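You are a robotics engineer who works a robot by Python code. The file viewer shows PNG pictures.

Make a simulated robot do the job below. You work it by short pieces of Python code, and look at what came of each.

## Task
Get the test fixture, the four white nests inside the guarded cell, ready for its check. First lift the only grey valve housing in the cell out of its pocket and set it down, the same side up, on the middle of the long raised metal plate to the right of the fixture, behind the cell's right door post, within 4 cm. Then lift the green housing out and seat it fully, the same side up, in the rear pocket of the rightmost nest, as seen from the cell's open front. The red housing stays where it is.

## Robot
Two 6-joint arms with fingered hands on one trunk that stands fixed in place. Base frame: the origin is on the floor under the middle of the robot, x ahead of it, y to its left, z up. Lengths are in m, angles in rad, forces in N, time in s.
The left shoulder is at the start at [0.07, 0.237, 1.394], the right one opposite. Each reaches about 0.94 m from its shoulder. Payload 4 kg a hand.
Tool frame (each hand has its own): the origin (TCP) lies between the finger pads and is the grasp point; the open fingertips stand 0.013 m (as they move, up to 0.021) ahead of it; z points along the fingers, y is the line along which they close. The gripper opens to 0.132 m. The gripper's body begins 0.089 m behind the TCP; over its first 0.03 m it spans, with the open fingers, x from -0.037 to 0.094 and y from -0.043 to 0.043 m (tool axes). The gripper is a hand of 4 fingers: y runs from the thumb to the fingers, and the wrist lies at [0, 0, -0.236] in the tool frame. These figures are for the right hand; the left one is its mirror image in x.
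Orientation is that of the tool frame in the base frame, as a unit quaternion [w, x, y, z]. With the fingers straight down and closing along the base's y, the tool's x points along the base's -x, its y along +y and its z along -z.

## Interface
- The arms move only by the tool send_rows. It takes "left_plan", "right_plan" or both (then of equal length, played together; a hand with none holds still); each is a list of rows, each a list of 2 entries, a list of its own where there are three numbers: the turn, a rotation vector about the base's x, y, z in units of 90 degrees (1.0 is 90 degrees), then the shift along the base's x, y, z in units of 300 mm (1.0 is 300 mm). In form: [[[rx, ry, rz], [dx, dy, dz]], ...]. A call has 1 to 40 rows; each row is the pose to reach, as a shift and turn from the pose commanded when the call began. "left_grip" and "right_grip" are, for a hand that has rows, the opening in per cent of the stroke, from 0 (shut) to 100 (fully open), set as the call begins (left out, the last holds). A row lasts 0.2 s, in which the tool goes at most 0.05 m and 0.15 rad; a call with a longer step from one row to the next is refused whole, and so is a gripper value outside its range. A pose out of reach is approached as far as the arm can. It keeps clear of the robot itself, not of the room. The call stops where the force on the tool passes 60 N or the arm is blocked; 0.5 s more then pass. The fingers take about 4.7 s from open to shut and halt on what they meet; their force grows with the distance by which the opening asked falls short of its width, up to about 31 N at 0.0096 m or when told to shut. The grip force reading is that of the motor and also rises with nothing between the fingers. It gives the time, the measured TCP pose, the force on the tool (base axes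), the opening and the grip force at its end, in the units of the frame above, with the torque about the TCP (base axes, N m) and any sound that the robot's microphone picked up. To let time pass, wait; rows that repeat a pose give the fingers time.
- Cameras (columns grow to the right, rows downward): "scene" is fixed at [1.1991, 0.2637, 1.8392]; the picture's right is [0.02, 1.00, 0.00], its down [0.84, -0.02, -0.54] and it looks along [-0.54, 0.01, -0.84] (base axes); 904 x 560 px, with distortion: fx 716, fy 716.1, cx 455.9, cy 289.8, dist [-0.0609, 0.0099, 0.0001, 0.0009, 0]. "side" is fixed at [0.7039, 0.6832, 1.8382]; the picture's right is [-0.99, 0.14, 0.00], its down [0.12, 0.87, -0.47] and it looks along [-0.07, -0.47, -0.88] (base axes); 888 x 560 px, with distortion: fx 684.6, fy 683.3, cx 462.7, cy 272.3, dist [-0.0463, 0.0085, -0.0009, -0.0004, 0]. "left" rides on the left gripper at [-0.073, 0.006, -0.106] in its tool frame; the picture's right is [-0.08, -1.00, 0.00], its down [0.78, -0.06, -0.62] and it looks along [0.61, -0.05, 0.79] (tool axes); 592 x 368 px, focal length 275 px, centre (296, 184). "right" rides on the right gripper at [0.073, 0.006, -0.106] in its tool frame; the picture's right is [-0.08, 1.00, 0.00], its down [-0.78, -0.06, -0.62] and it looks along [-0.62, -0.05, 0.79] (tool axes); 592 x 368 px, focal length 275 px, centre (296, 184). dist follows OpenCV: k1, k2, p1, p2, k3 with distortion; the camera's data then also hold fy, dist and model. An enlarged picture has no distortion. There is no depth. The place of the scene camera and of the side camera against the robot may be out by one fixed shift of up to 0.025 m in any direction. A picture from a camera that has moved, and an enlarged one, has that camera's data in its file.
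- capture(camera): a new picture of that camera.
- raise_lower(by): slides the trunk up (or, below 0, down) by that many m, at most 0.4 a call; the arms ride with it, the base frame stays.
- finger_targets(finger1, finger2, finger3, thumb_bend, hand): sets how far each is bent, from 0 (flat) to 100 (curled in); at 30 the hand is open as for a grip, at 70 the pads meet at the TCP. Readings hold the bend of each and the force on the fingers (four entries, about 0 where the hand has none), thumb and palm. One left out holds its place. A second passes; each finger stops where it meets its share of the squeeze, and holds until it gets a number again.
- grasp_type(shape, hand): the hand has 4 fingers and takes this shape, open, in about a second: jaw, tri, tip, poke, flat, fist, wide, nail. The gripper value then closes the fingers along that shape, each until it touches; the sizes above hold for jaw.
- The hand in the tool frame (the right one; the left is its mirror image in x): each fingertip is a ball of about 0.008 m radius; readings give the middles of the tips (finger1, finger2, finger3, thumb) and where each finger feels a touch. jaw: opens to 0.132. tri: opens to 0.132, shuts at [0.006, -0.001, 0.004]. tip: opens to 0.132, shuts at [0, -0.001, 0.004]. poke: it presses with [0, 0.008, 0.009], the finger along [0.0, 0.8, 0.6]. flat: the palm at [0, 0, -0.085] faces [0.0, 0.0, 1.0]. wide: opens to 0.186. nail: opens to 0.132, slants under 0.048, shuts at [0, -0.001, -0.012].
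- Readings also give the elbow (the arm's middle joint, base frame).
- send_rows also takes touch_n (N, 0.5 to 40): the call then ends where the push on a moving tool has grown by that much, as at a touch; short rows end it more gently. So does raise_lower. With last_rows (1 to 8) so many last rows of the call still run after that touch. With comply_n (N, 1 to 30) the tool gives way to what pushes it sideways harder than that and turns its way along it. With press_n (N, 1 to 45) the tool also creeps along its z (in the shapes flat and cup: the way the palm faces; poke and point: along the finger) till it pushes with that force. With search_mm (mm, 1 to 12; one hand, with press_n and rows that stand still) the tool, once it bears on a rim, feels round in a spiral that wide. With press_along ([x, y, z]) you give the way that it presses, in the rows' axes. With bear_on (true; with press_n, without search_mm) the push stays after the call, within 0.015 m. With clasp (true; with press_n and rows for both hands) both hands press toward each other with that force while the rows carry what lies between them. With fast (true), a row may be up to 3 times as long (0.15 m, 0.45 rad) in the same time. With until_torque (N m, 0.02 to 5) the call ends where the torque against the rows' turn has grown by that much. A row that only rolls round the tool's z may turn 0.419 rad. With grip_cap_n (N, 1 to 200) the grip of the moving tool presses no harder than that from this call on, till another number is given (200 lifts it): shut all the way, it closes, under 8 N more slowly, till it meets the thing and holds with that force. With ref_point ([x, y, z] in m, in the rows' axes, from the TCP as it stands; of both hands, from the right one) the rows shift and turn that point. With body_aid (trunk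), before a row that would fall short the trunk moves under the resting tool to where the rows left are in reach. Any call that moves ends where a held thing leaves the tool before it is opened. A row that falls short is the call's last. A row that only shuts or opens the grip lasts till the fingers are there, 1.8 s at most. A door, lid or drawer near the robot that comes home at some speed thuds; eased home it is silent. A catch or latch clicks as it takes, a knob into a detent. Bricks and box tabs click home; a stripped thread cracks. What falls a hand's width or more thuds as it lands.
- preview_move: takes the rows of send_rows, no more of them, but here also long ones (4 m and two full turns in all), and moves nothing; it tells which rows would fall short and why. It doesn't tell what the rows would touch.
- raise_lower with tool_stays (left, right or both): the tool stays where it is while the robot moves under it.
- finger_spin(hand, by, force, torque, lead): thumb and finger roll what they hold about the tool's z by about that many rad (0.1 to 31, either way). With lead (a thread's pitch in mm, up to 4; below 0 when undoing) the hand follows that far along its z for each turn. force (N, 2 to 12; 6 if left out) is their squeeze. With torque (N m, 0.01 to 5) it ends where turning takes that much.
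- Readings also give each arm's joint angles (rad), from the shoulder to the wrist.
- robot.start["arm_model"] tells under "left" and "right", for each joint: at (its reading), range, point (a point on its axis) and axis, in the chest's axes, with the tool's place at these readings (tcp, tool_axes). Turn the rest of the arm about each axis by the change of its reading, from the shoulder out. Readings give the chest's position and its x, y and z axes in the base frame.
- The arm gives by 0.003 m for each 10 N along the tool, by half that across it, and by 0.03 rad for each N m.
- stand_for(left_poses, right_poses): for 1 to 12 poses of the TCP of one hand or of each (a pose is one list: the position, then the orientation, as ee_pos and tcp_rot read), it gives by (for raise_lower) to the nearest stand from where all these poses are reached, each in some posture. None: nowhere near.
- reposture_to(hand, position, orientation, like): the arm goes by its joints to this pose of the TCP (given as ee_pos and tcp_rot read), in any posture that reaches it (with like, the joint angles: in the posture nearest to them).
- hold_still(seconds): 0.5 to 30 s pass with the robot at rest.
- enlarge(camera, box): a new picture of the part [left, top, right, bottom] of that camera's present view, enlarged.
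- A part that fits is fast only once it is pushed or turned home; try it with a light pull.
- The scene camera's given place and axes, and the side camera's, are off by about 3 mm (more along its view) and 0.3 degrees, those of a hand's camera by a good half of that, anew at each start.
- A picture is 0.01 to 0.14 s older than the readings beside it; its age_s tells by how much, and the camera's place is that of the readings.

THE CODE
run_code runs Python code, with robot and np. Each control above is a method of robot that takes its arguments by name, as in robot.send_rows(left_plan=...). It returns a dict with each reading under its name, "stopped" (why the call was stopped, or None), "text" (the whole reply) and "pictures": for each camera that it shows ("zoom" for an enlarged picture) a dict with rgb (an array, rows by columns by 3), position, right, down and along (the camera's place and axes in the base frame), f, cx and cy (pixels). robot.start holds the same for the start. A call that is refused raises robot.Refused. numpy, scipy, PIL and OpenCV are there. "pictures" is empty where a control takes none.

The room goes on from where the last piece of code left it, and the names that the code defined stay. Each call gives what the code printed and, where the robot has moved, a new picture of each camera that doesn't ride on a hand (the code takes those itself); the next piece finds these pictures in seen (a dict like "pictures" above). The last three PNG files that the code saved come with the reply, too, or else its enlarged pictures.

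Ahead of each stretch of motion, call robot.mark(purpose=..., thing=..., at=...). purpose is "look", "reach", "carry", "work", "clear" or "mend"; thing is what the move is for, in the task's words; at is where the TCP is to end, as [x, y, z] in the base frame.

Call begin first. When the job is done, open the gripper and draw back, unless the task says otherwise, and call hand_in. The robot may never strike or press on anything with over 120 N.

Request:
begin()

```text
The code runs in /workdir/runs/start0.
time: 0.0
left_ee_pos: [0.4637, 0.4797, 1.1538]
left_tcp_rot: [0.0, 0.0, 1.0, 0.0]
left_force: [-0.3, 0.0, -0.2]
left_ft_torque: [0.0, -0.03, 0.03]
left_grip_width: 0.1317
left_grip_force: 0.1
left_shape: jaw
left_bend: [30.0, 30.0, 30.0, 30.0]
left_finger forces: [0.0, 0.0, 0.1, 0.0, 0.0, 0.0]
left_fingertips: [[-0.0227, 0.0737, 0.0053], [-0.0002, 0.0737, 0.0051], [0.023, 0.0741, 0.0052], [-0.0004, -0.0763, 0.0038]]
left_joint angles: [-0.384, 2.112, 0.0, 1.887, -1.169, 1.042, -1.257]
left_elbow: [0.1688, 0.543, 1.5528]
right_ee_pos: [0.3308, -0.3309, 1.1114]
right_tcp_rot: [-0.001, -0.001, 1.0, 0.0]
right_force: [-0.3, -1.2, 0.4]
right_ft_torque: [-0.02, 0.01, 0.02]
right_grip_width: 0.1318
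right_grip_force: 0.0
right_shape: jaw
right_bend: [30.0, 30.0, 30.0, 30.0]
right_finger forces: [0.0, 0.1, 0.0, 0.0, 0.0, 0.0]
right_fingertips: [[0.0226, 0.0733, 0.0054], [-0.0001, 0.0741, 0.005], [-0.0226, 0.0741, 0.0051], [-0.0002, -0.075, 0.0043]]
right_joint angles: [-0.335, 1.988, 0.0, 2.498, -1.609, 1.044, 2.578]
right_elbow: [0.1477, -0.5647, 1.5213]
trunk travel left (down, up): [-0.877, 0.063]
chest position: [-0.0003, -0.0013, 1.3925]
chest axes: [[1.0, 0.0, -0.0003], [0.0, 1.0, 0.0], [0.0003, 0.0, 1.0]]
at 0 s; pictures: scene, side
```

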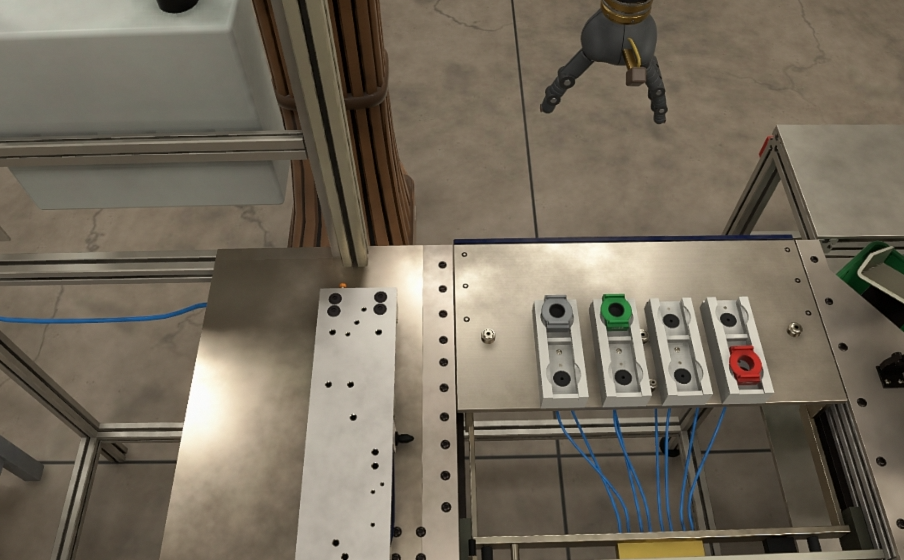

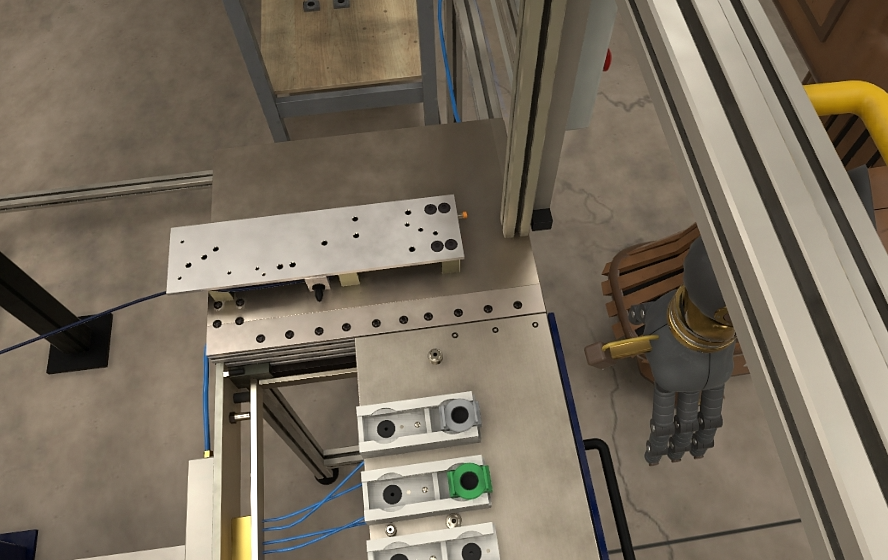

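```python
import json
from PIL import Image
print(robot.start.keys())
print(robot.start['arm_model'])
for k,p in robot.start['pictures'].items():
    print(k,{a:b for a,b in p.items() if a!='rgb'})
z1=robot.enlarge(camera='scene',box=[520,275,700,415])
Image.fromarray(z1['pictures']['zoom']['rgb']).save('z1.png')
print({a:b for a,b in z1['pictures']['zoom'].items() if a!='rgb'}, z1['pictures']['zoom']['rgb'].shape)
z2=robot.enlarge(camera='side',box=[340,380,520,530])
Image.fromarray(z2['pictures']['zoom']['rgb']).save('z2.png')
c=robot.capture(camera='left')
Image.fromarray(c['pictures']['left']['rgb']).save('l0.png')
print({a:b for a,b in c['pictures']['left'].items() if a!='rgb'})
```

```text
dict_keys(['stopped', 'text', 'time', 'left_ee_pos', 'left_tcp_rot', 'left_force', 'left_ft_torque', 'left_grip_width', 'left_grip_force', 'left_shape', 'left_bend', 'left_finger forces', 'left_fingertips', 'left_joint angles', 'left_elbow', 'right_ee_pos', 'right_tcp_rot', 'right_force', 'right_ft_torque', 'right_grip_width', 'right_grip_force', 'right_shape', 'right_bend', 'right_finger forces', 'right_fingertips', 'right_joint angles', 'right_elbow', 'trunk travel left (down, up)', 'chest position', 'chest axes', 'pictures', 'arm_model'])
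{'left': {'at': [-0.3845, 2.11237, 0.0, 1.88722, -1.16902, 1.04109, -1.25734], 'range': [[-1.15192, 2.96706], [-0.40143, 2.56563], [0.0, 0.0], [0.03491, 2.51327], [-2.86234, 2.86234], [-2.00713, 2.00713], [-3.00197, 3.00197]], 'point': [[0.0696, 0.1637, 0.0003], [0.0696, 0.2367, 0.0003], [0.0904, 0.3288, 0.0517], [0.1679, 0.5437, 0.1599], [0.2724, 0.5401, 0.1152], [0.4631, 0.4781, -0.002], [0.4631, 0.4781, -0.057]], 'axis': [[0.0, -1.0, 0.0], [0.9271, 0.0, -0.3748], [0.0, 0.0, 0.0], [-0.3211, 0.5156, -0.7944], [-0.8209, 0.2666, 0.5049], [0.309, 0.9511, 0.0001], [-0.0004, 0.0, 1.0]], 'slides': [False, False, False, False, False, False, False], 'tcp': [0.4631, 0.4781, -0.2384], 'tool_axes': [[-1.0, 0.0006, -0.0004], [0.0006, 1.0, 0.0], [0.0004, 0.0, -1.0]]}, 'right': {'at': [-0.33493, 1.98758, 0.0, 2.49792, -1.6085, 1.04353, 2.57733], 'range': [[-1.15192, 2.96706], [-0.40143, 2.56563], [0.0, 0.0], [0.03491, 2.51327], [-2.86234, 2.86234], [-2.00713, 2.00713], [-3.00197, 3.00197]], 'point': [[0.0696, -0.1638, 0.0003], [0.0696, -0.2368, 0.0003], [0.0839, -0.3351, 0.0414], [0.1468, -0.5645, 0.127], [0.2233, -0.5017, 0.071], [0.3302, -0.3318, -0.0458], [0.3302, -0.3318, -0.1008]], 'axis': [[0.0, -1.0, 0.0], [-0.9445, 0.0, 0.3284], [0.0, 0.0, 0.0], [0.3003, 0.4048, 0.8637], [0.4605, 0.7314, -0.5029], [-0.846, 0.5332, 0.0007], [-0.0004, 0.0007, -1.0]], 'slides': [False, False, False, False, False, False, False], 'tcp': [0.3301, -0.3316, -0.2822], 'tool_axes': [[-1.0, -0.0019, 0.0004], [-0.0019, 1.0, 0.0007], [-0.0004, 0.0007, -1.0]]}}
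scene {'position': array([1.1991, 0.2637, 1.8392]), 'right': array([0.019 , 0.9998, 0.    ]), 'down': array([ 0.8396, -0.016 , -0.543 ]), 'along': array([-0.5429,  0.0103, -0.8397]), 'f': 716.0, 'cx': 455.9, 'cy': 289.8, 'fy': 716.1, 'dist': array([-0.0609,  0.0099,  0.0001,  0.0009,  0.    ]), 'model': 'radial', 'age_s': 0.087}
right {'position': array([ 0.2577, -0.3269,  1.2168]), 'right': array([0.0749, 0.9971, 0.0011]), 'down': array([ 0.7856, -0.0597,  0.6159]), 'along': array([ 0.6142, -0.0453, -0.7878]), 'f': 275.4, 'cx': 296.0, 'cy': 184.0, 'age_s': 0.05}
left {'position': array([0.5353, 0.4849, 1.261 ]), 'right': array([ 7.610e-02, -9.971e-01,  8.000e-04]), 'down': array([-0.7851, -0.0594,  0.6166]), 'along': array([-0.6147, -0.0476, -0.7873]), 'f': 275.4, 'cx': 296.0, 'cy': 184.0, 'age_s': 0.037}
side {'position': array([0.7039, 0.6832, 1.8382]), 'right': array([-0.9901,  0.1403,  0.    ]), 'down': array([ 0.1235,  0.8717, -0.4743]), 'along': array([-0.0665, -0.4696, -0.8804]), 'f': 684.6, 'cx': 462.7, 'cy': 272.3, 'fy': 683.3, 'dist': array([-0.0463,  0.0085, -0.0009, -0.0004,  0.    ]), 'model': 'radial', 'age_s': 0.051}
{'position': array([1.1991, 0.2637, 1.8392]), 'right': array([0.019 , 0.9998, 0.    ]), 'down': array([ 0.8396, -0.016 , -0.543 ]), 'along': array([-0.5429,  0.0103, -0.8397]), 'f': 2862.2, 'cx': -168.0, 'cy': 59.4, 'age_s': 0.087} (564, 904, 3)
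{'position': array([0.5353, 0.4849, 1.261 ]), 'right': array([ 7.610e-02, -9.971e-01,  8.000e-04]), 'down': array([-0.7851, -0.0594,  0.6166]), 'along': array([-0.6147, -0.0476, -0.7873]), 'f': 275.4, 'cx': 296.0, 'cy': 184.0, 'age_s': 0.037}
at 0 s; pictures: z1.png, z2.png, l0.png
```

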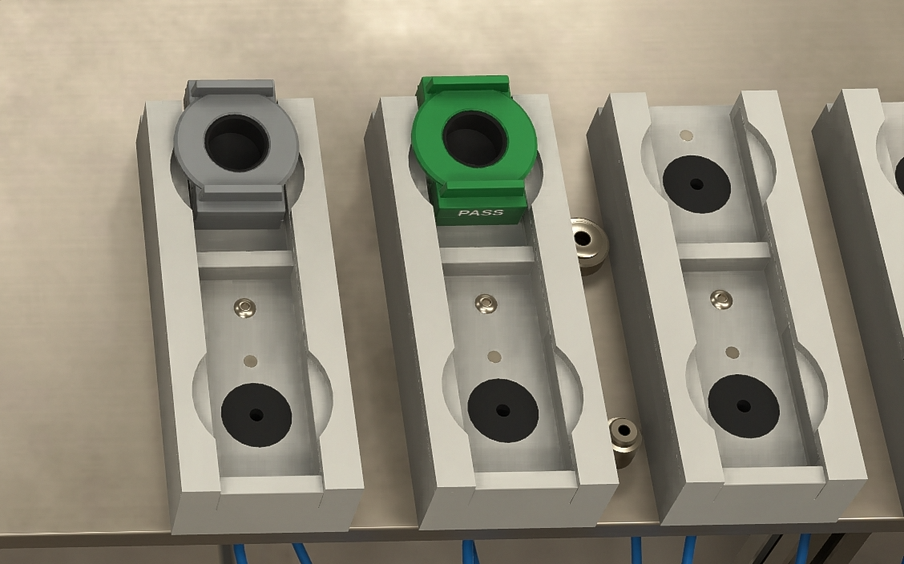

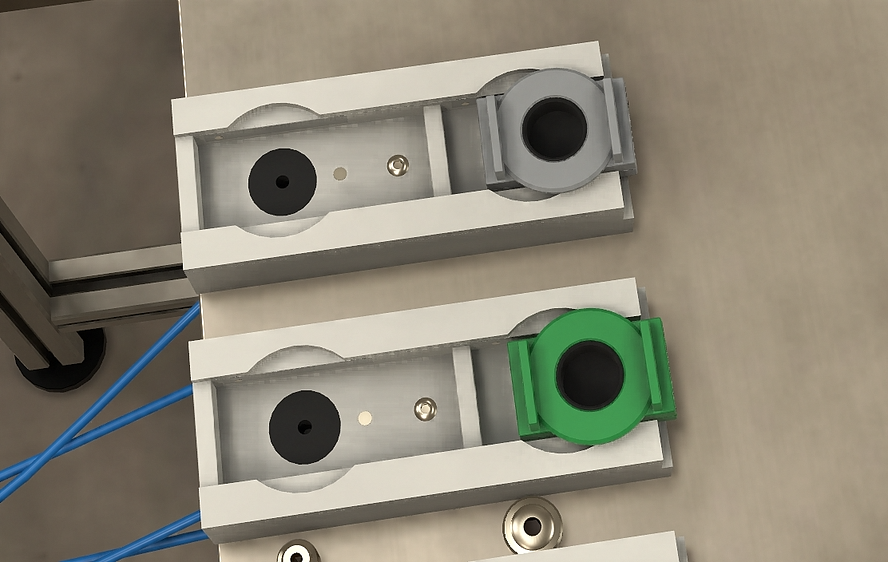

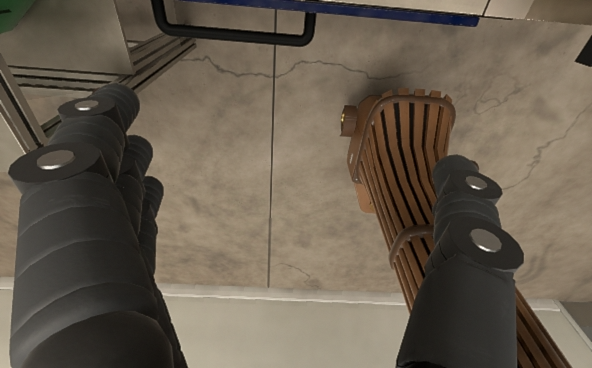

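```python
import cv2
S=robot.start['pictures']
def ray(p,u,v):
    if 'dist' in p and p.get('dist') is not None:
        K=np.array([[p['f'],0,p['cx']],[0,p.get('fy',p['f']),p['cy']],[0,0,1]])
        x,y=cv2.undistortPoints(np.array([[[u,v]]],float),K,np.array(p['dist'],float))[0,0]
    else:
        x=(u-p['cx'])/p['f']; y=(v-p['cy'])/p.get('fy',p['f'])
    d=np.array(p['along'])+x*np.array(p['right'])+y*np.array(p['down'])
    return np.array(p['position']),d/np.linalg.norm(d)
def tri(*obs):
    A=np.zeros((3,3));b=np.zeros(3);R=[ray(*o) for o in obs]
    for o,d in R:
        M=np.eye(3)-np.outer(d,d);A+=M;b+=M@o
    X=np.linalg.solve(A,b)
    return X,[float(np.linalg.norm(np.cross(X-o,d))) for o,d in R]
def atz(p,u,v,z):
    o,d=ray(p,u,v);return o+d*(z-o[2])/d[2]
def proj(p,X):
    X=np.array(X)-p['position']
    z=X@p['along'];x=X@p['right']/z;y=X@p['down']/z
    if p.get('dist') is not None:
        k1,k2,p1,p2,k3=p['dist'];r2=x*x+y*y;s=1+k1*r2+k2*r2*r2
        x,y=x*s+2*p1*x*y+p2*(r2+2*x*x),y*s+p1*(r2+2*y*y)+2*p2*x*y
    return np.array([p['cx']+p['f']*x,p['cy']+p.get('fy',p['f'])*y])
def zoom(cam,box,name=None):
    z=robot.enlarge(camera=cam,box=box)['pictures']['zoom']
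    if name: Image.fromarray(z['rgb']).save(name)
    return z
Z1=z1['pictures']['zoom'];Z2=z2['pictures']['zoom']
np.set_printoptions(precision=4,suppress=True)
print('grey',tri((Z1,237,142),(Z2,554,129)))
print('green',tri((Z1,475,138),(Z2,590,375)))
print('rear1 hole',tri((Z1,256,414),(Z2,282,182)))
print('rear2 hole',tri((Z1,503,410),(Z2,304,427)))
print('nest1 corner',tri((Z1,181,492),(Z2,172,99)))
print('nest1 corner',tri((Z1,363,489),(Z2,183,269)))
print('nest1 corner',tri((Z1,146,102),(Z2,598,41)))
print('nest2 corner',tri((Z1,618,484),(Z2,202,528)))
za=zoom('scene',[528,285,588,340],'za.png')
zb=zoom('side',[430,385,495,440],'zb.png')
zc=zoom('scene',[700,290,790,410],'zc.png')
```

```text
grey (array([0.6695, 0.4218, 0.9574]), [0.003001342925976777, 0.0030013429259769463])
green (array([0.6691, 0.508 , 0.9569]), [0.00308751747795154, 0.003087517477951529])
rear1 hole (array([0.7683, 0.4215, 0.9383]), [0.003306680202508396, 0.0033066802025083987])
rear2 hole (array([0.7682, 0.5075, 0.938 ]), [0.0033414098395722234, 0.003341409839572066])
nest1 corner (array([0.8039, 0.3906, 0.9538]), [0.002998205390304838, 0.00299820539030486])
nest1 corner (array([0.804 , 0.4519, 0.9539]), [0.0031409570020300235, 0.0031409570020300252])
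nest1 corner (array([0.6492, 0.3907, 0.9533]), [0.002684761336086708, 0.0026847613360867035])
nest2 corner (array([0.8036, 0.5381, 0.9534]), [0.0033020640507368916, 0.003302064050736992])
at 0 s; pictures: za.png, zb.png, zc.png
```

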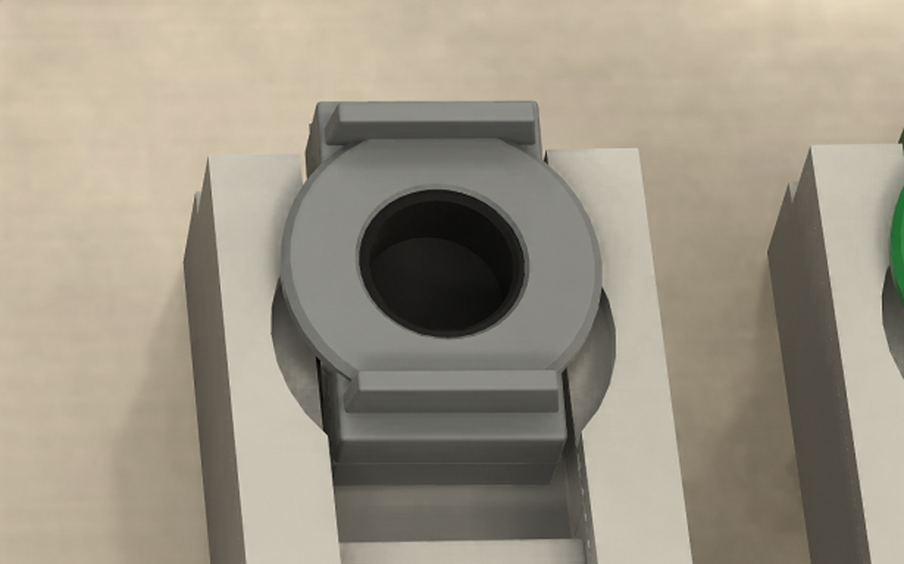

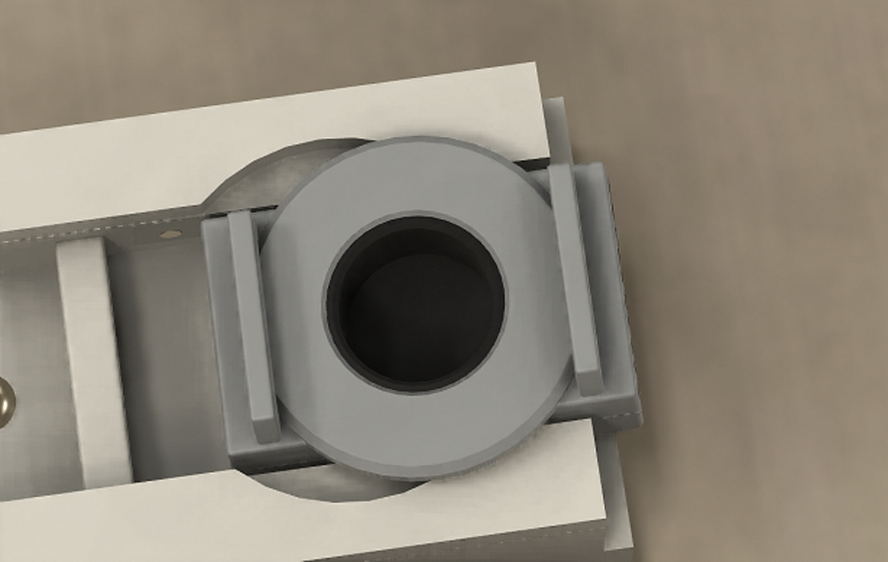

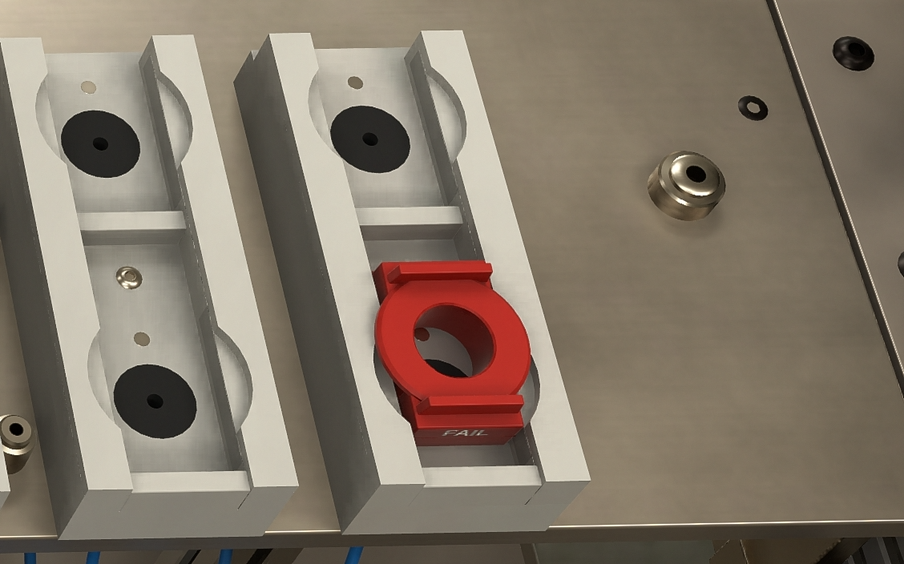

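```python
from scipy.spatial.transform import Rotation as Rot
def Rq(q): return Rot.from_quat([q[1],q[2],q[3],q[0]])
def qof(R): 
    q=R.as_quat(); return [q[3],q[0],q[1],q[2]]
st=robot.start
tips=np.array(st['left_ee_pos'])+Rq(st['left_tcp_rot']).apply(st['left_fingertips'])
print(tips)
from PIL import ImageDraw
def draw(p,pts,name,r=4):
    im=Image.fromarray(p['rgb']).copy();d=ImageDraw.Draw(im)
    for X in pts:
        u,v=proj(p,X);d.ellipse([u-r,v-r,u+r,v+r],outline=(255,0,0))
    im.save(name)
h1=zoom('scene',[525,30,685,130]);draw(h1,tips,'h1.png')
h2=zoom('side',[620,400,750,482]);draw(h2,tips,'h2.png')
print([proj(h1,t) for t in tips]);print([proj(h2,t) for t in tips])
zg=zoom('side',[435,455,505,505],'zg.png')
```

```text
[[0.4864 0.5534 1.1485]
 [0.4639 0.5534 1.1487]
 [0.4407 0.5538 1.1486]
 [0.4641 0.4034 1.15  ]]
[array([742.9143, 520.4932]), array([727.5111, 455.9259]), array([713.3111, 391.8947]), array([130.0231, 460.6178])]
[array([264.8105, 392.9271]), array([410.6985, 371.3698]), array([560.7175, 352.369 ]), array([ 147.7145, -536.1812])]
at 0 s; pictures: h1.png, h2.png, zg.png
```

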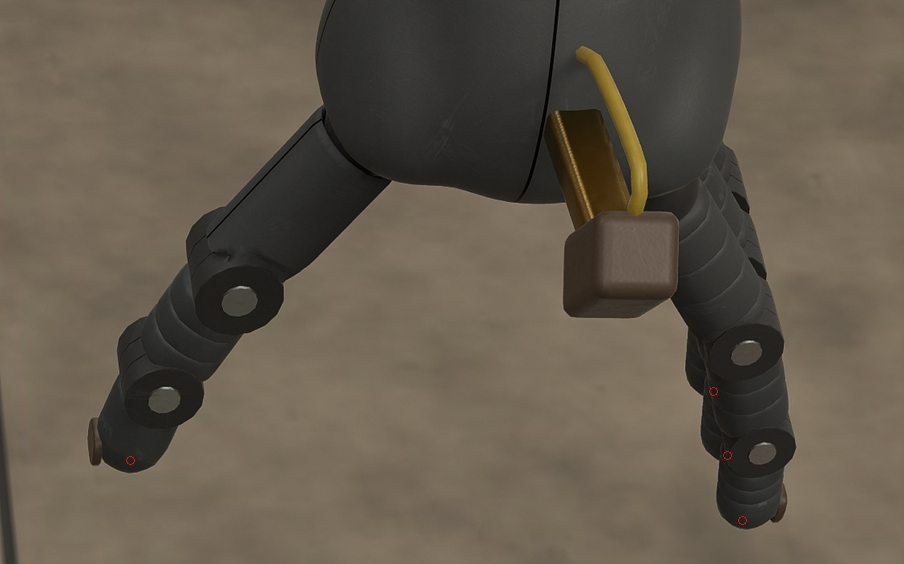

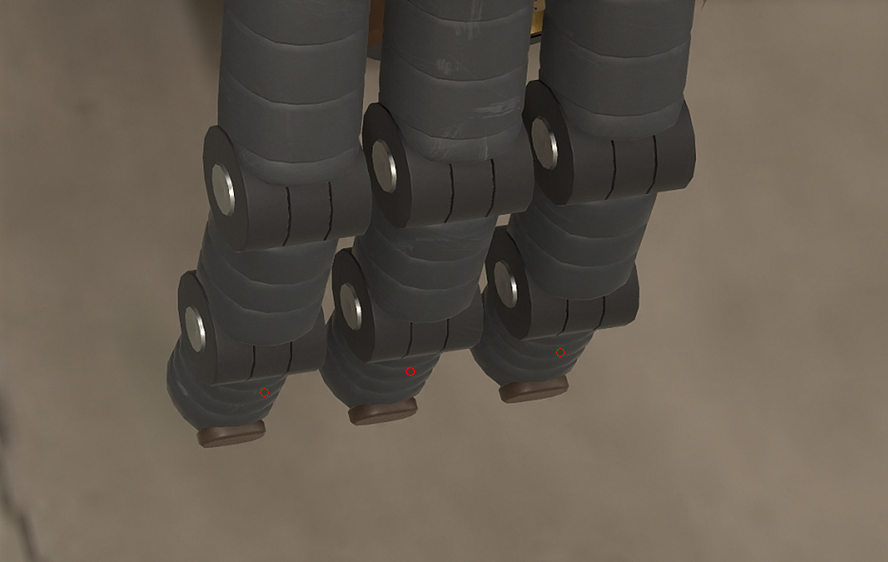

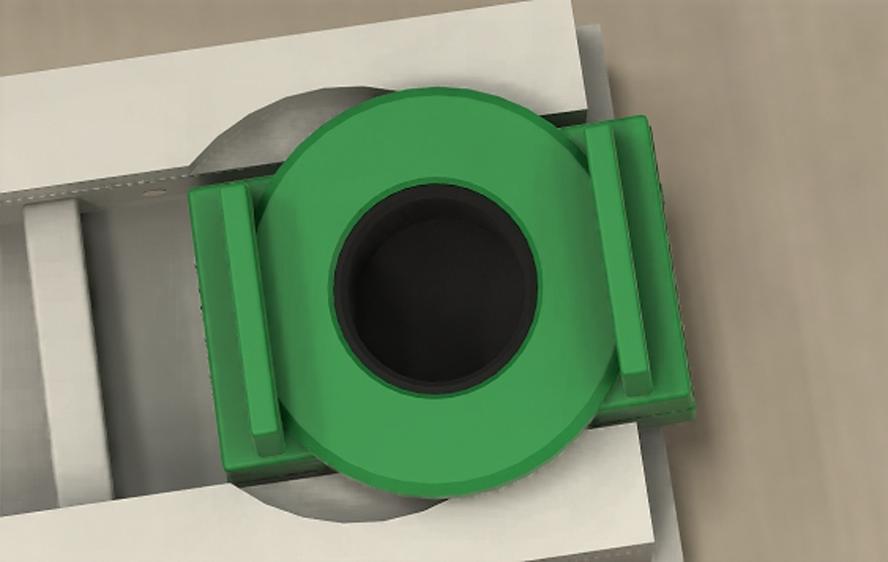

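```python
zd=zoom('scene',[528,335,598,405],'zd.png')
ze=zoom('side',[350,395,445,462],'ze.png')
zf=zoom('scene',[588,288,648,338],'zf.png')
```

```text
at 0 s; pictures: zd.png, ze.png, zf.png
```

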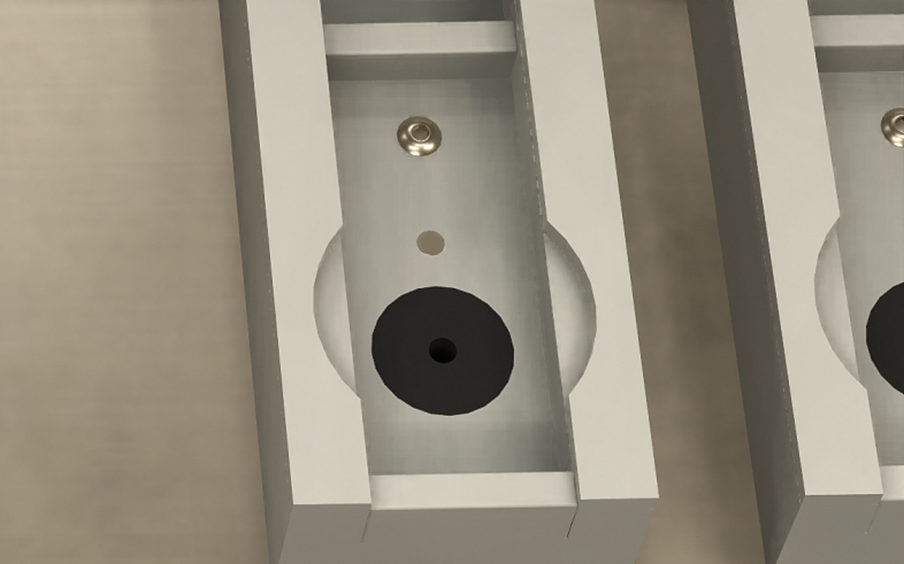

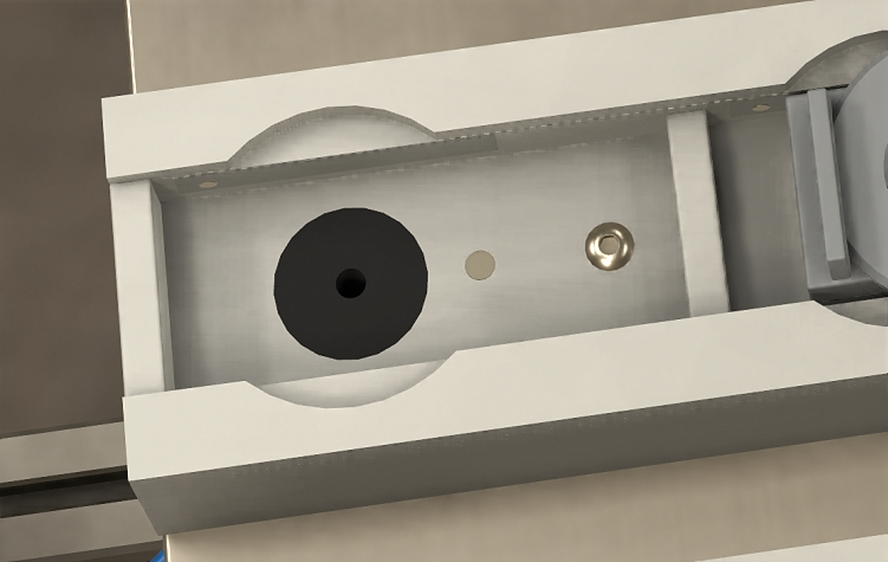

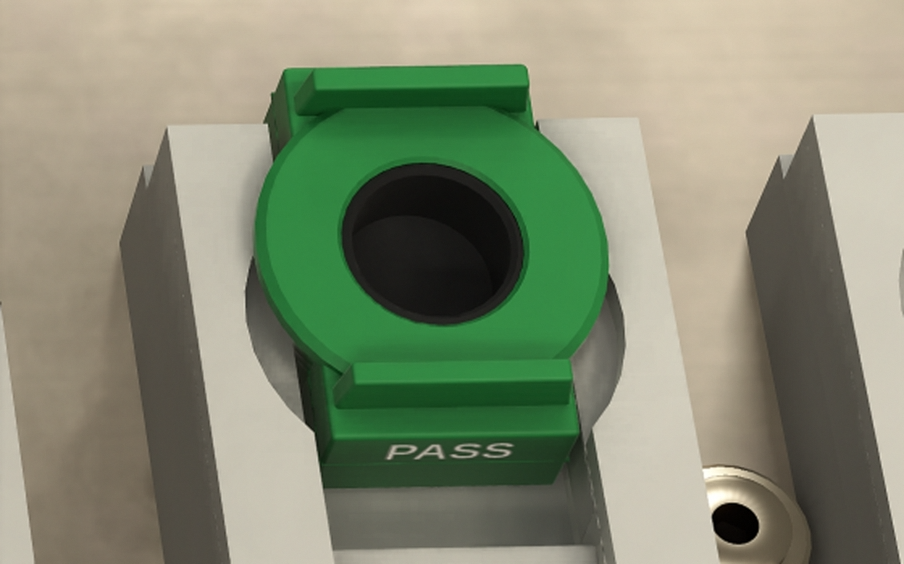

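```python
zp=zoom('scene',[270,230,470,400],'zp.png')
zq=zoom('side',[150,170,560,360],'zq.png')
zr=zoom('scene',[270,400,470,560],'zr.png')
```

```text
at 0 s; pictures: zp.png, zq.png, zr.png
```

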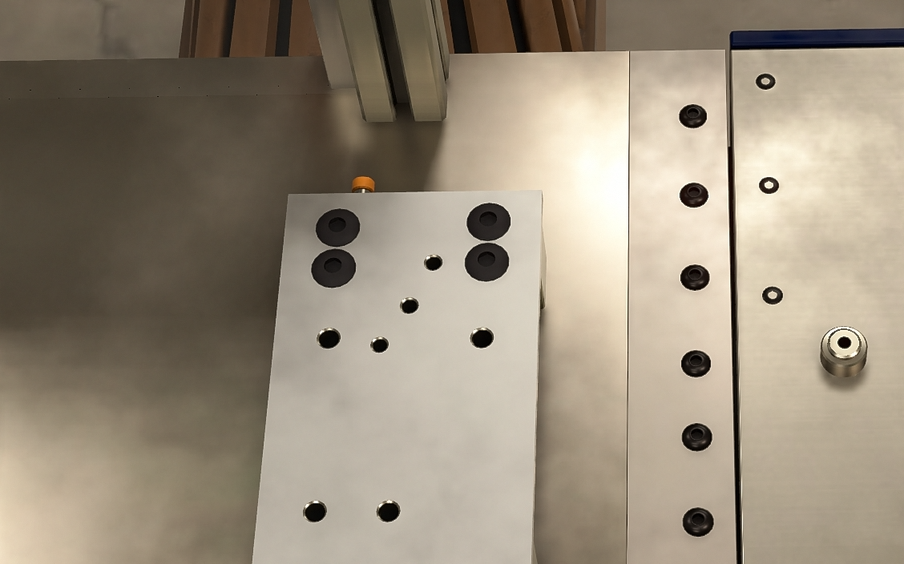

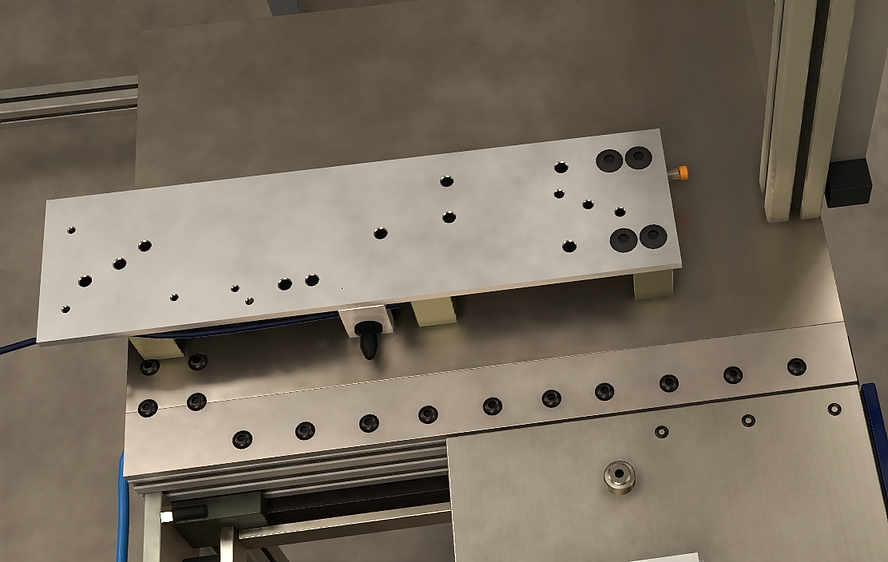

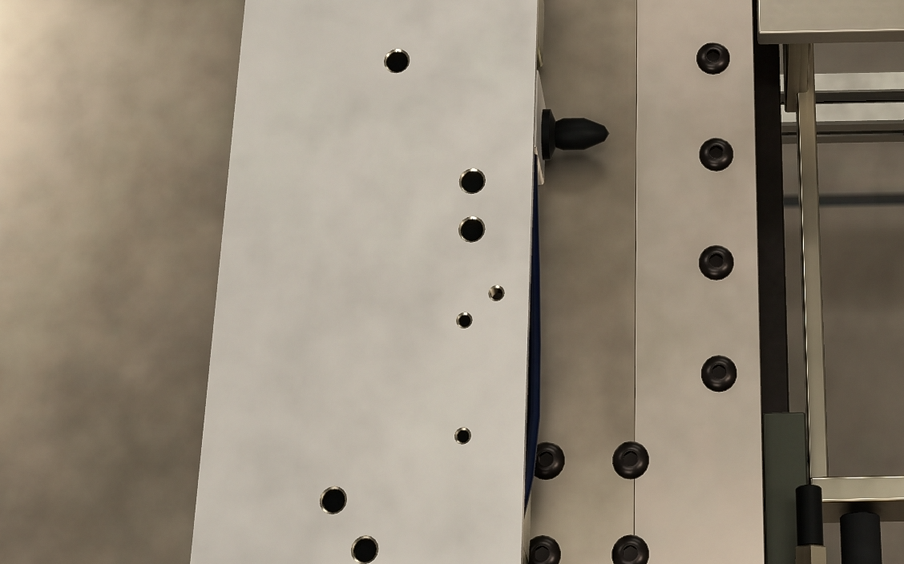

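```python
from scipy.optimize import least_squares
pairs={
'grey_c':((za,443,262),(zb,415,302)),
'green_c':((zf,433,242),(zg,436,288)),
'rear1_hole':((zd,443,350),(ze,350.5,283)),
'rear2_hole':((Z1,503,410),(Z2,304,427)),
'n1_rr':((zd,293,504),(ze,102,98)),
'n1_rl':((zd,658,498),(ze,129,481)),
'n1_rri':((zd,371,503),(ze,108,181)),
'n1_rli':((zd,581,499),(ze,123,398)),
'n1_fr':((za,209,156),(zb,535,62)),
'n1_fl':((za,638,148),(zb,605,518)),
'n1_fli':((za,546,150),(zb,591,419)),
'n1_fri':((za,300,155),(zb,549,157)),
'n2_rl':((Z1,618,484),(Z2,202,528)),
'n2_fl':((zf,638,117),(zg,654,541)),
'n2_fli':((zf,538,119),(zg,636,422)),
'n2_fri':((zf,267,124),(zg,587,108)),
'dot':((zd,430.5,242.5),(ze,480,265.5)),
'screw':((zd,420,131),(ze,609,244)),
'arc_r_f':((zd,342,223),(ze,438,133)),
'arc_r_r':((zd,360,399),(ze,228,162)),
'arc_l_f':((zd,547,220),(ze,456,351)),
'arc_l_r':((zd,568,396),(ze,245,381)),
'div_r_r':((zd,325,55),(ze,667,115)),
'div_r_f':((zd,323,24),(ze,706,110)),
'rwall_r_f':((zd,369,476),(ze,150,179)),
'grey_body_rl':((za,566,439),(zb,229,456)),
'grey_body_rr':((za,342,441),(zb,203,220)),
'grey_rib_rear_rr':((za,359,391),(zb,228,212)),
'grey_rib_rear_rl':((za,558,389),(zb,253,420)),
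'grey_rib_front_rr':((za,340,121),(zb,548,167)),
'grey_rib_front_rl':((za,535,119),(zb,577,372)),
'green_body_rl':((zf,579,433),(zg,224,470)),
'green_body_rr':((zf,333,437),(zg,190,189)),
'green_rib_rear_rr':((zf,354,383),(zg,221,185)),
'green_rib_rear_rl':((zf,570,380),(zg,252,434)),
'green_rib_front_rr':((zf,315,88),(zg,585,127)),
'green_rib_front_rl':((zf,527,85),(zg,621,374)),
'pl_fr':((zp,288,194.5),(zq,660,128.5)),
'pl_fl':((zp,541,191),(zq,681,263)),
'pl_h1':((zp,328.5,338),(zq,561,167)),
'pl_h2':((zp,482,338),(zq,569.5,246)),
'pl_h3':((zp,315,511),(zq,447,181)),
'pl_h4':((zp,388,511),(zq,449,217)),
'pl_h5':((zr,397,61),(zq,380.5,233)),
'pl_h6':((zr,472,181),(zq,312,280)),
'pl_h7':((zr,333,500),(zq,145,245.5)),
'pl_h8':((zr,365,549),(zq,119.5,263.5)),
'pl_h9':((zr,462.5,436),(zq,174.5,297)),
't1':((zp,765.5,81),(zq,835,409)),
't2':((zp,768.5,185),(zq,748.5,421)),
't3':((zp,772.5,295),(zq,661.5,432)),
'pin':((zp,844,342),(zq,619,473)),
}
def adj(p,dt,dr):
    q=dict(p);R=Rot.from_rotvec(dr)
    q['position']=np.array(p['position'])+dt
    for k in('right','down','along'):q[k]=R.apply(p[k])
    return q
known=[(0,h1,130,447,tips[3]),(0,h1,745,502,tips[0]),(1,h2,218,380,tips[0]),(1,h2,372,360,tips[1]),(1,h2,522,337,tips[2])]
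def cams(x): return [(x[0:3]+x[3:6],x[6:9]),(x[0:3]+x[9:12],x[12:15])]
def res(x):
    C=cams(x);r=[]
    for k,(a,b) in pairs.items():
        o1,d1=ray(adj(a[0],*C[0]),a[1],a[2]);o2,d2=ray(adj(b[0],*C[1]),b[1],b[2])
        n=np.cross(d1,d2);r.append((o1-o2)@n/np.linalg.norm(n)/0.0004)
    for c,p,u,v,X in known:
        r+=list((proj(adj(p,*C[c]),X)-[u,v])/5)
    P={k:tri((adj(pairs[k][0][0],*C[0]),*pairs[k][0][1:]),(adj(pairs[k][1][0],*C[1]),*pairs[k][1][1:]))[0] for k in pairs if k.startswith('pl_') or k[:2] in('n1','n2')}
    for pre in('pl_','n'):
        zs=np.array([P[k][2] for k in P if k.startswith(pre)]);r+=list((zs-zs.mean())/0.0007)
    r+=list(x[0:3]/0.012)+list(x[3:6]/0.003)+list(x[9:12]/0.003)+list(x[6:9]/0.004)+list(x[12:15]/0.004)
    return np.array(r)
sol=least_squares(res,np.zeros(15),x_scale=0.003);print(sol.x,sol.cost);print(res(sol.x))
C=cams(sol.x)
def A0(p):return adj(p,*C[0])
def A1(p):return adj(p,*C[1])
P={}
for k,(a,b) in pairs.items():
    P[k],e=tri((A0(a[0]),*a[1:]),(A1(b[0]),*b[1:]));print(k,P[k],round(e[0]*1000,2))
```

```text
[-0.0053  0.0007 -0.007   0.0013 -0.0001  0.0027  0.0006 -0.0039 -0.0011
 -0.0016  0.0002 -0.0031 -0.0005  0.0026 -0.0013] 12.428387578345243
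[-0.4475  0.1045  0.1024  0.5415  0.142   0.1512  1.0531  0.2251 -0.2091
  0.0387  0.0443 -0.0349 -0.0362  0.0503 -0.0365  0.0169  0.4231  0.6111
  0.2414  0.4978  0.4182  0.2663 -1.1904 -1.534  -0.7437 -0.1061 -0.9569
 -0.5854 -0.5516  0.2187 -0.2198  0.3211 -0.0387 -0.1834  0.3654  0.3088
  0.6779 -0.3604  0.9784  0.0984 -0.5605  0.1422  0.4434 -0.1334  0.2765
 -0.3853  0.1334 -0.6965 -0.7444  0.8639  0.1776  0.2306 -0.7021 -0.872
 -0.327   0.155   0.6397  0.2447 -0.6288 -0.1381 -0.2678  0.5979 -0.8887
 -0.5255  0.6034  0.2257  0.4566  0.3607  0.3093 -0.2556 -0.3244  0.3976
 -0.3592  0.0327 -0.2468 -0.8395 -0.055   0.1302  0.5106 -0.1344  0.015
 -0.5502  0.5462  0.3537  0.2375 -0.4421  0.0581 -0.5821  0.4335 -0.0416
  0.89   -0.5441  0.0561 -1.0355  0.1387 -0.969  -0.2722 -0.1316  0.6582
 -0.3322]
grey_c [0.6615 0.4229 0.9421] 0.09
green_c [0.6613 0.5099 0.9418] 0.02
rear1_hole [0.761  0.4226 0.9222] 0.02
rear2_hole [0.7611 0.5093 0.9224] 0.11
n1_rr [0.7968 0.3916 0.9383] 0.03
n1_rl [0.7969 0.4535 0.9381] 0.03
n1_rri [0.7968 0.405  0.9377] 0.21
n1_rli [0.7969 0.4404 0.9383] 0.05
n1_fr [0.6409 0.3917 0.9384] 0.04
n1_fl [0.6409 0.4535 0.9387] 0.01
n1_fli [0.6407 0.4403 0.9382] 0.01
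n1_fri [0.6409 0.4048 0.9383] 0.01
n2_rl [0.7968 0.5401 0.9379] 0.01
n2_fl [0.6409 0.5404 0.9387] 0.01
n2_fli [0.6408 0.5272 0.9386] 0.01
n2_fri [0.6409 0.4916 0.9385] 0.0
dot [0.74   0.4226 0.9219] 0.08
screw [0.7189 0.4226 0.924 ] 0.12
arc_r_f [0.7438 0.4048 0.9378] 0.05
arc_r_r [0.7775 0.4048 0.938 ] 0.1
arc_l_f [0.7443 0.4405 0.9385] 0.08
arc_l_r [0.7777 0.4404 0.9381] 0.05
div_r_r [0.7072 0.4055 0.9321] 0.24
div_r_f [0.7009 0.4056 0.9322] 0.31
rwall_r_f [0.7905 0.4052 0.9355] 0.15
grey_body_rl [0.688  0.4383 0.9374] 0.02
grey_body_rr [0.6875 0.4067 0.9373] 0.19
grey_rib_rear_rr [0.6842 0.4086 0.9454] 0.12
grey_rib_rear_rl [0.6845 0.4364 0.9455] 0.11
grey_rib_front_rr [0.6419 0.4094 0.9488] 0.04
grey_rib_front_rl [0.6423 0.4371 0.9493] 0.04
green_body_rl [0.6879 0.5257 0.938 ] 0.06
green_body_rr [0.6877 0.4941 0.9377] 0.01
green_rib_rear_rr [0.6842 0.4958 0.9455] 0.04
green_rib_rear_rl [0.6843 0.5235 0.9454] 0.07
green_rib_front_rr [0.642  0.4959 0.949 ] 0.06
green_rib_front_rl [0.6422 0.5236 0.9491] 0.14
pl_fr [0.6213 0.076  0.949 ] 0.07
pl_fl [0.622  0.1889 0.9493] 0.2
pl_h1 [0.6956 0.0996 0.9501] 0.02
pl_h2 [0.6966 0.1653 0.9498] 0.11
pl_h3 [0.7767 0.1    0.95  ] 0.03
pl_h4 [0.7773 0.13   0.9499] 0.09
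pl_h5 [0.8254 0.1364 0.9499] 0.03
pl_h6 [0.8734 0.167  0.9495] 0.06
pl_h7 [0.987  0.1235 0.9494] 0.08
pl_h8 [1.0036 0.1358 0.9499] 0.03
pl_h9 [0.9661 0.1673 0.9494] 0.14
t1 [0.5299 0.2917 0.9021] 0.15
t2 [0.5899 0.2918 0.9017] 0.17
t3 [0.6501 0.2918 0.9023] 0.04
pin [0.6827 0.3226 0.9155] 0.05
at 0 s; pictures: none, as the robot has not moved
```

```python
def T(a,b):
    X,e=tri((A0(a[0]),*a[1:]),(A1(b[0]),*b[1:]));return X,round(e[0]*1000,2)
print('green body fr',T((zf,286,69),(zg,647,116)))
print('grey body fr',T((za,317,103),(zb,606,164)))
print('grey body fl',T((za,538,102),(zb,636,397)))
print('green rib rear fr',T((zf,354,363),(zg,246,183)))
print('green rib front fr',T((zf,315,69),(zg,610,124)))
print('green body fl at z',atz(A1(zg),690,398,0.9378))
for u,v in [(47,199),(37,341),(660,128.5),(681,263)]: print('plate',atz(A1(zq),u,v,0.9496))
print('flange green',atz(A0(zf),255,240,0.940),atz(A0(zf),608,255,0.940), atz(A1(zg),436,87,0.940),atz(A1(zg),445,497,0.939))
print('bore',atz(A0(zf),343,238,0.9418),atz(A0(zf),524,246,0.9418))
print('red c',atz(A0(zc),455,340,0.9418),'red body rear',atz(A0(zc),418,430,0.9378),atz(A0(zc),524,427,0.9378), 'front',atz(A0(zc),381,264,0.9378))
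print('n4 corners',atz(A0(zc),380,484,0.9382),atz(A0(zc),591,480,0.9382), 'front disc',atz(A0(zc),370,139,0.9222),atz(A0(zc),100,143,0.9222))
print('post base',T((zp,363,122),(zq,762,190)),T((zp,445,120),(zq,768,222)))
for u,v in[(768,222),(820,218)]:print(atz(A1(zq),u,v,0.90))
for u,v in[(363,122),(445,120)]:print(atz(A0(zp),u,v,0.90))
def atx(p,u,v,x):
    o,d=ray(p,u,v);return o+d*(x-o[0])/d[0]
print('green rear bottom',atx(A0(zf),558,483,0.6878),atx(A0(zf),568,461,0.6878))
print('divider bottom',atx(A0(zd),328,80,0.7072))
s1=zoom('side',[480,0,888,560],'s1.png')
s2=zoom('scene',[0,0,904,560],'s2.png')
Image.fromarray(S['right']['rgb']).save('r0.png')
```

```text
green body fr (array([0.6344, 0.4943, 0.9418]), 0.1)
grey body fr (array([0.6338, 0.4076, 0.9409]), 0.0)
grey body fl (array([0.6348, 0.4393, 0.9418]), 0.03)
green rib rear fr (array([0.6814, 0.4961, 0.9457]), 0.1)
green rib front fr (array([0.6392, 0.4961, 0.9493]), 0.05)
green body fl at z [0.6343 0.5253 0.9378]
plate [1.0561 0.0755 0.9496]
plate [1.056  0.1883 0.9496]
plate [0.6213 0.0763 0.9496]
plate [0.6222 0.1892 0.9496]
flange green [0.6595 0.4873 0.94  ] [0.6626 0.5328 0.94  ] [0.6579 0.4871 0.94  ] [0.6636 0.5323 0.939 ]
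bore [0.6605 0.4983 0.9418] [0.6621 0.5216 0.9418]
red c [0.752  0.681  0.9418] red body rear [0.7794 0.6647 0.9378] [0.7791 0.6964 0.9378] front [0.7238 0.6664 0.9378]
n4 corners [0.7967 0.6493 0.9382] [0.7967 0.7115 0.9382] front disc [0.6708 0.6802 0.9222] [0.6706 0.5941 0.9222]
post base (array([0.5457, 0.0991, 0.8912]), 3.26) (array([0.55  , 0.1376, 0.9026]), 0.24)
[0.5495 0.1359 0.9   ]
[0.5109 0.1378 0.9   ]
[0.5488 0.0982 0.9   ]
[0.5484 0.1374 0.9   ]
green rear bottom [0.6878 0.5256 0.9248] [0.6878 0.5257 0.9306]
divider bottom [0.7072 0.4073 0.9222]
at 0 s; pictures: s1.png, s2.png, r0.png
```

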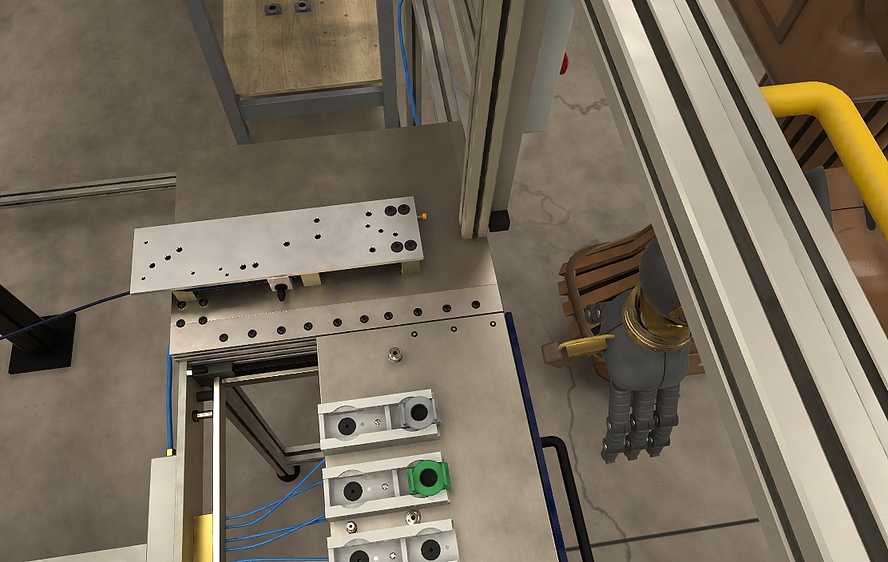

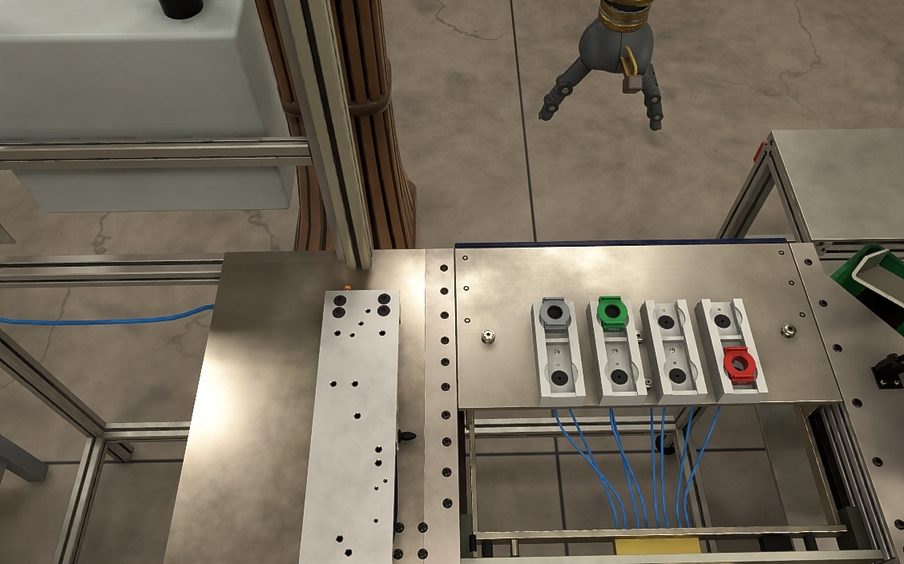

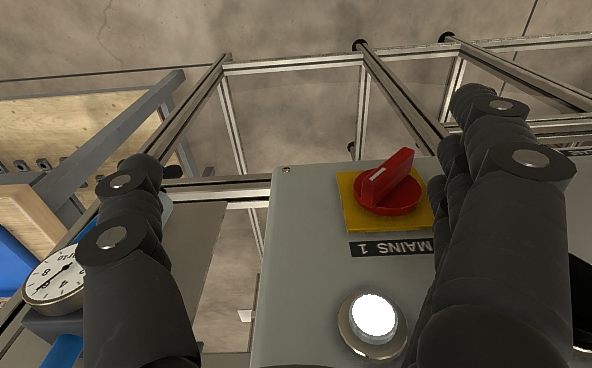

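```python
AM=st['arm_model']
def fk(q,side='left'):
    m=AM[side];R=np.eye(3);t=np.zeros(3);pts=[]
    for i in range(7):
        p=np.array(m['point'][i]);a=np.array(m['axis'][i]);pts.append(R@p+t)
        if np.linalg.norm(a)<0.5: continue
        Ri=Rot.from_rotvec(a/np.linalg.norm(a)*(q[i]-m['at'][i])).as_matrix()
        t=R@(p-Ri@p)+t;R=R@Ri
    return R@np.array(m['tcp'])+t,R@np.array(m['tool_axes']).T,np.array(pts)
def ik(pos,R,chest,q0,side='left'):
    m=AM[side];idx=[0,1,3,4,5,6];lo=np.array([m['range'][i][0] for i in idx]);hi=np.array([m['range'][i][1] for i in idx])
    def f(x):
        q=np.zeros(7);q[idx]=x;p,M,_=fk(q,side)
        return np.r_[p+chest-pos,0.3*(Rot.from_matrix(M)*R.inv()).as_rotvec()]
    s=least_squares(f,np.clip(np.array(q0)[idx],lo+1e-4,hi-1e-4),bounds=(lo,hi));q=np.zeros(7);q[idx]=s.x
    return q,np.linalg.norm(s.fun),fk(q,side)[2]+chest
q0=np.array(st['left_joint angles'])
for e in(0.035,0.2,0.3,0.4,0.5,0.6):
    q=q0.copy();q[3]=e;pts=fk(q)[2];print(e,np.linalg.norm(pts[5]-pts[1]))
sc=A0(S['scene']);sd=A1(S['side'])
for uv in[(625,0),(835,560),(700,0),(778,0),(888,170)]:print('beam',atx(sd,*uv,0.55))
for uv in[(38,208),(285,203),(232,30)]:print('cab back',atx(sc,*uv,0.51))
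c1=zoom('side',[500,0,700,240],'c1.png')
c2=zoom('scene',[0,0,420,260],'c2.png')
c3=zoom('right',[200,80,592,368],'c3.png')
```

```text
0.035 0.7009054304060192
0.2 0.7026725908559529
0.3 0.7014180420358024
0.4 0.698411309959326
0.5 0.6936599228390474
0.6 0.687175777591129
beam [0.55   0.3595 1.5439]
beam [0.55   0.68   1.5473]
beam [0.55   0.4411 1.6116]
beam [0.55   0.4934 1.655 ]
beam [0.55   0.5786 1.6624]
cab back [ 0.51   -0.3511  1.0137]
cab back [0.51   0.0245 1.0129]
cab back [0.51   0.0242 1.32  ]
at 0 s; pictures: c1.png, c2.png, c3.png
```

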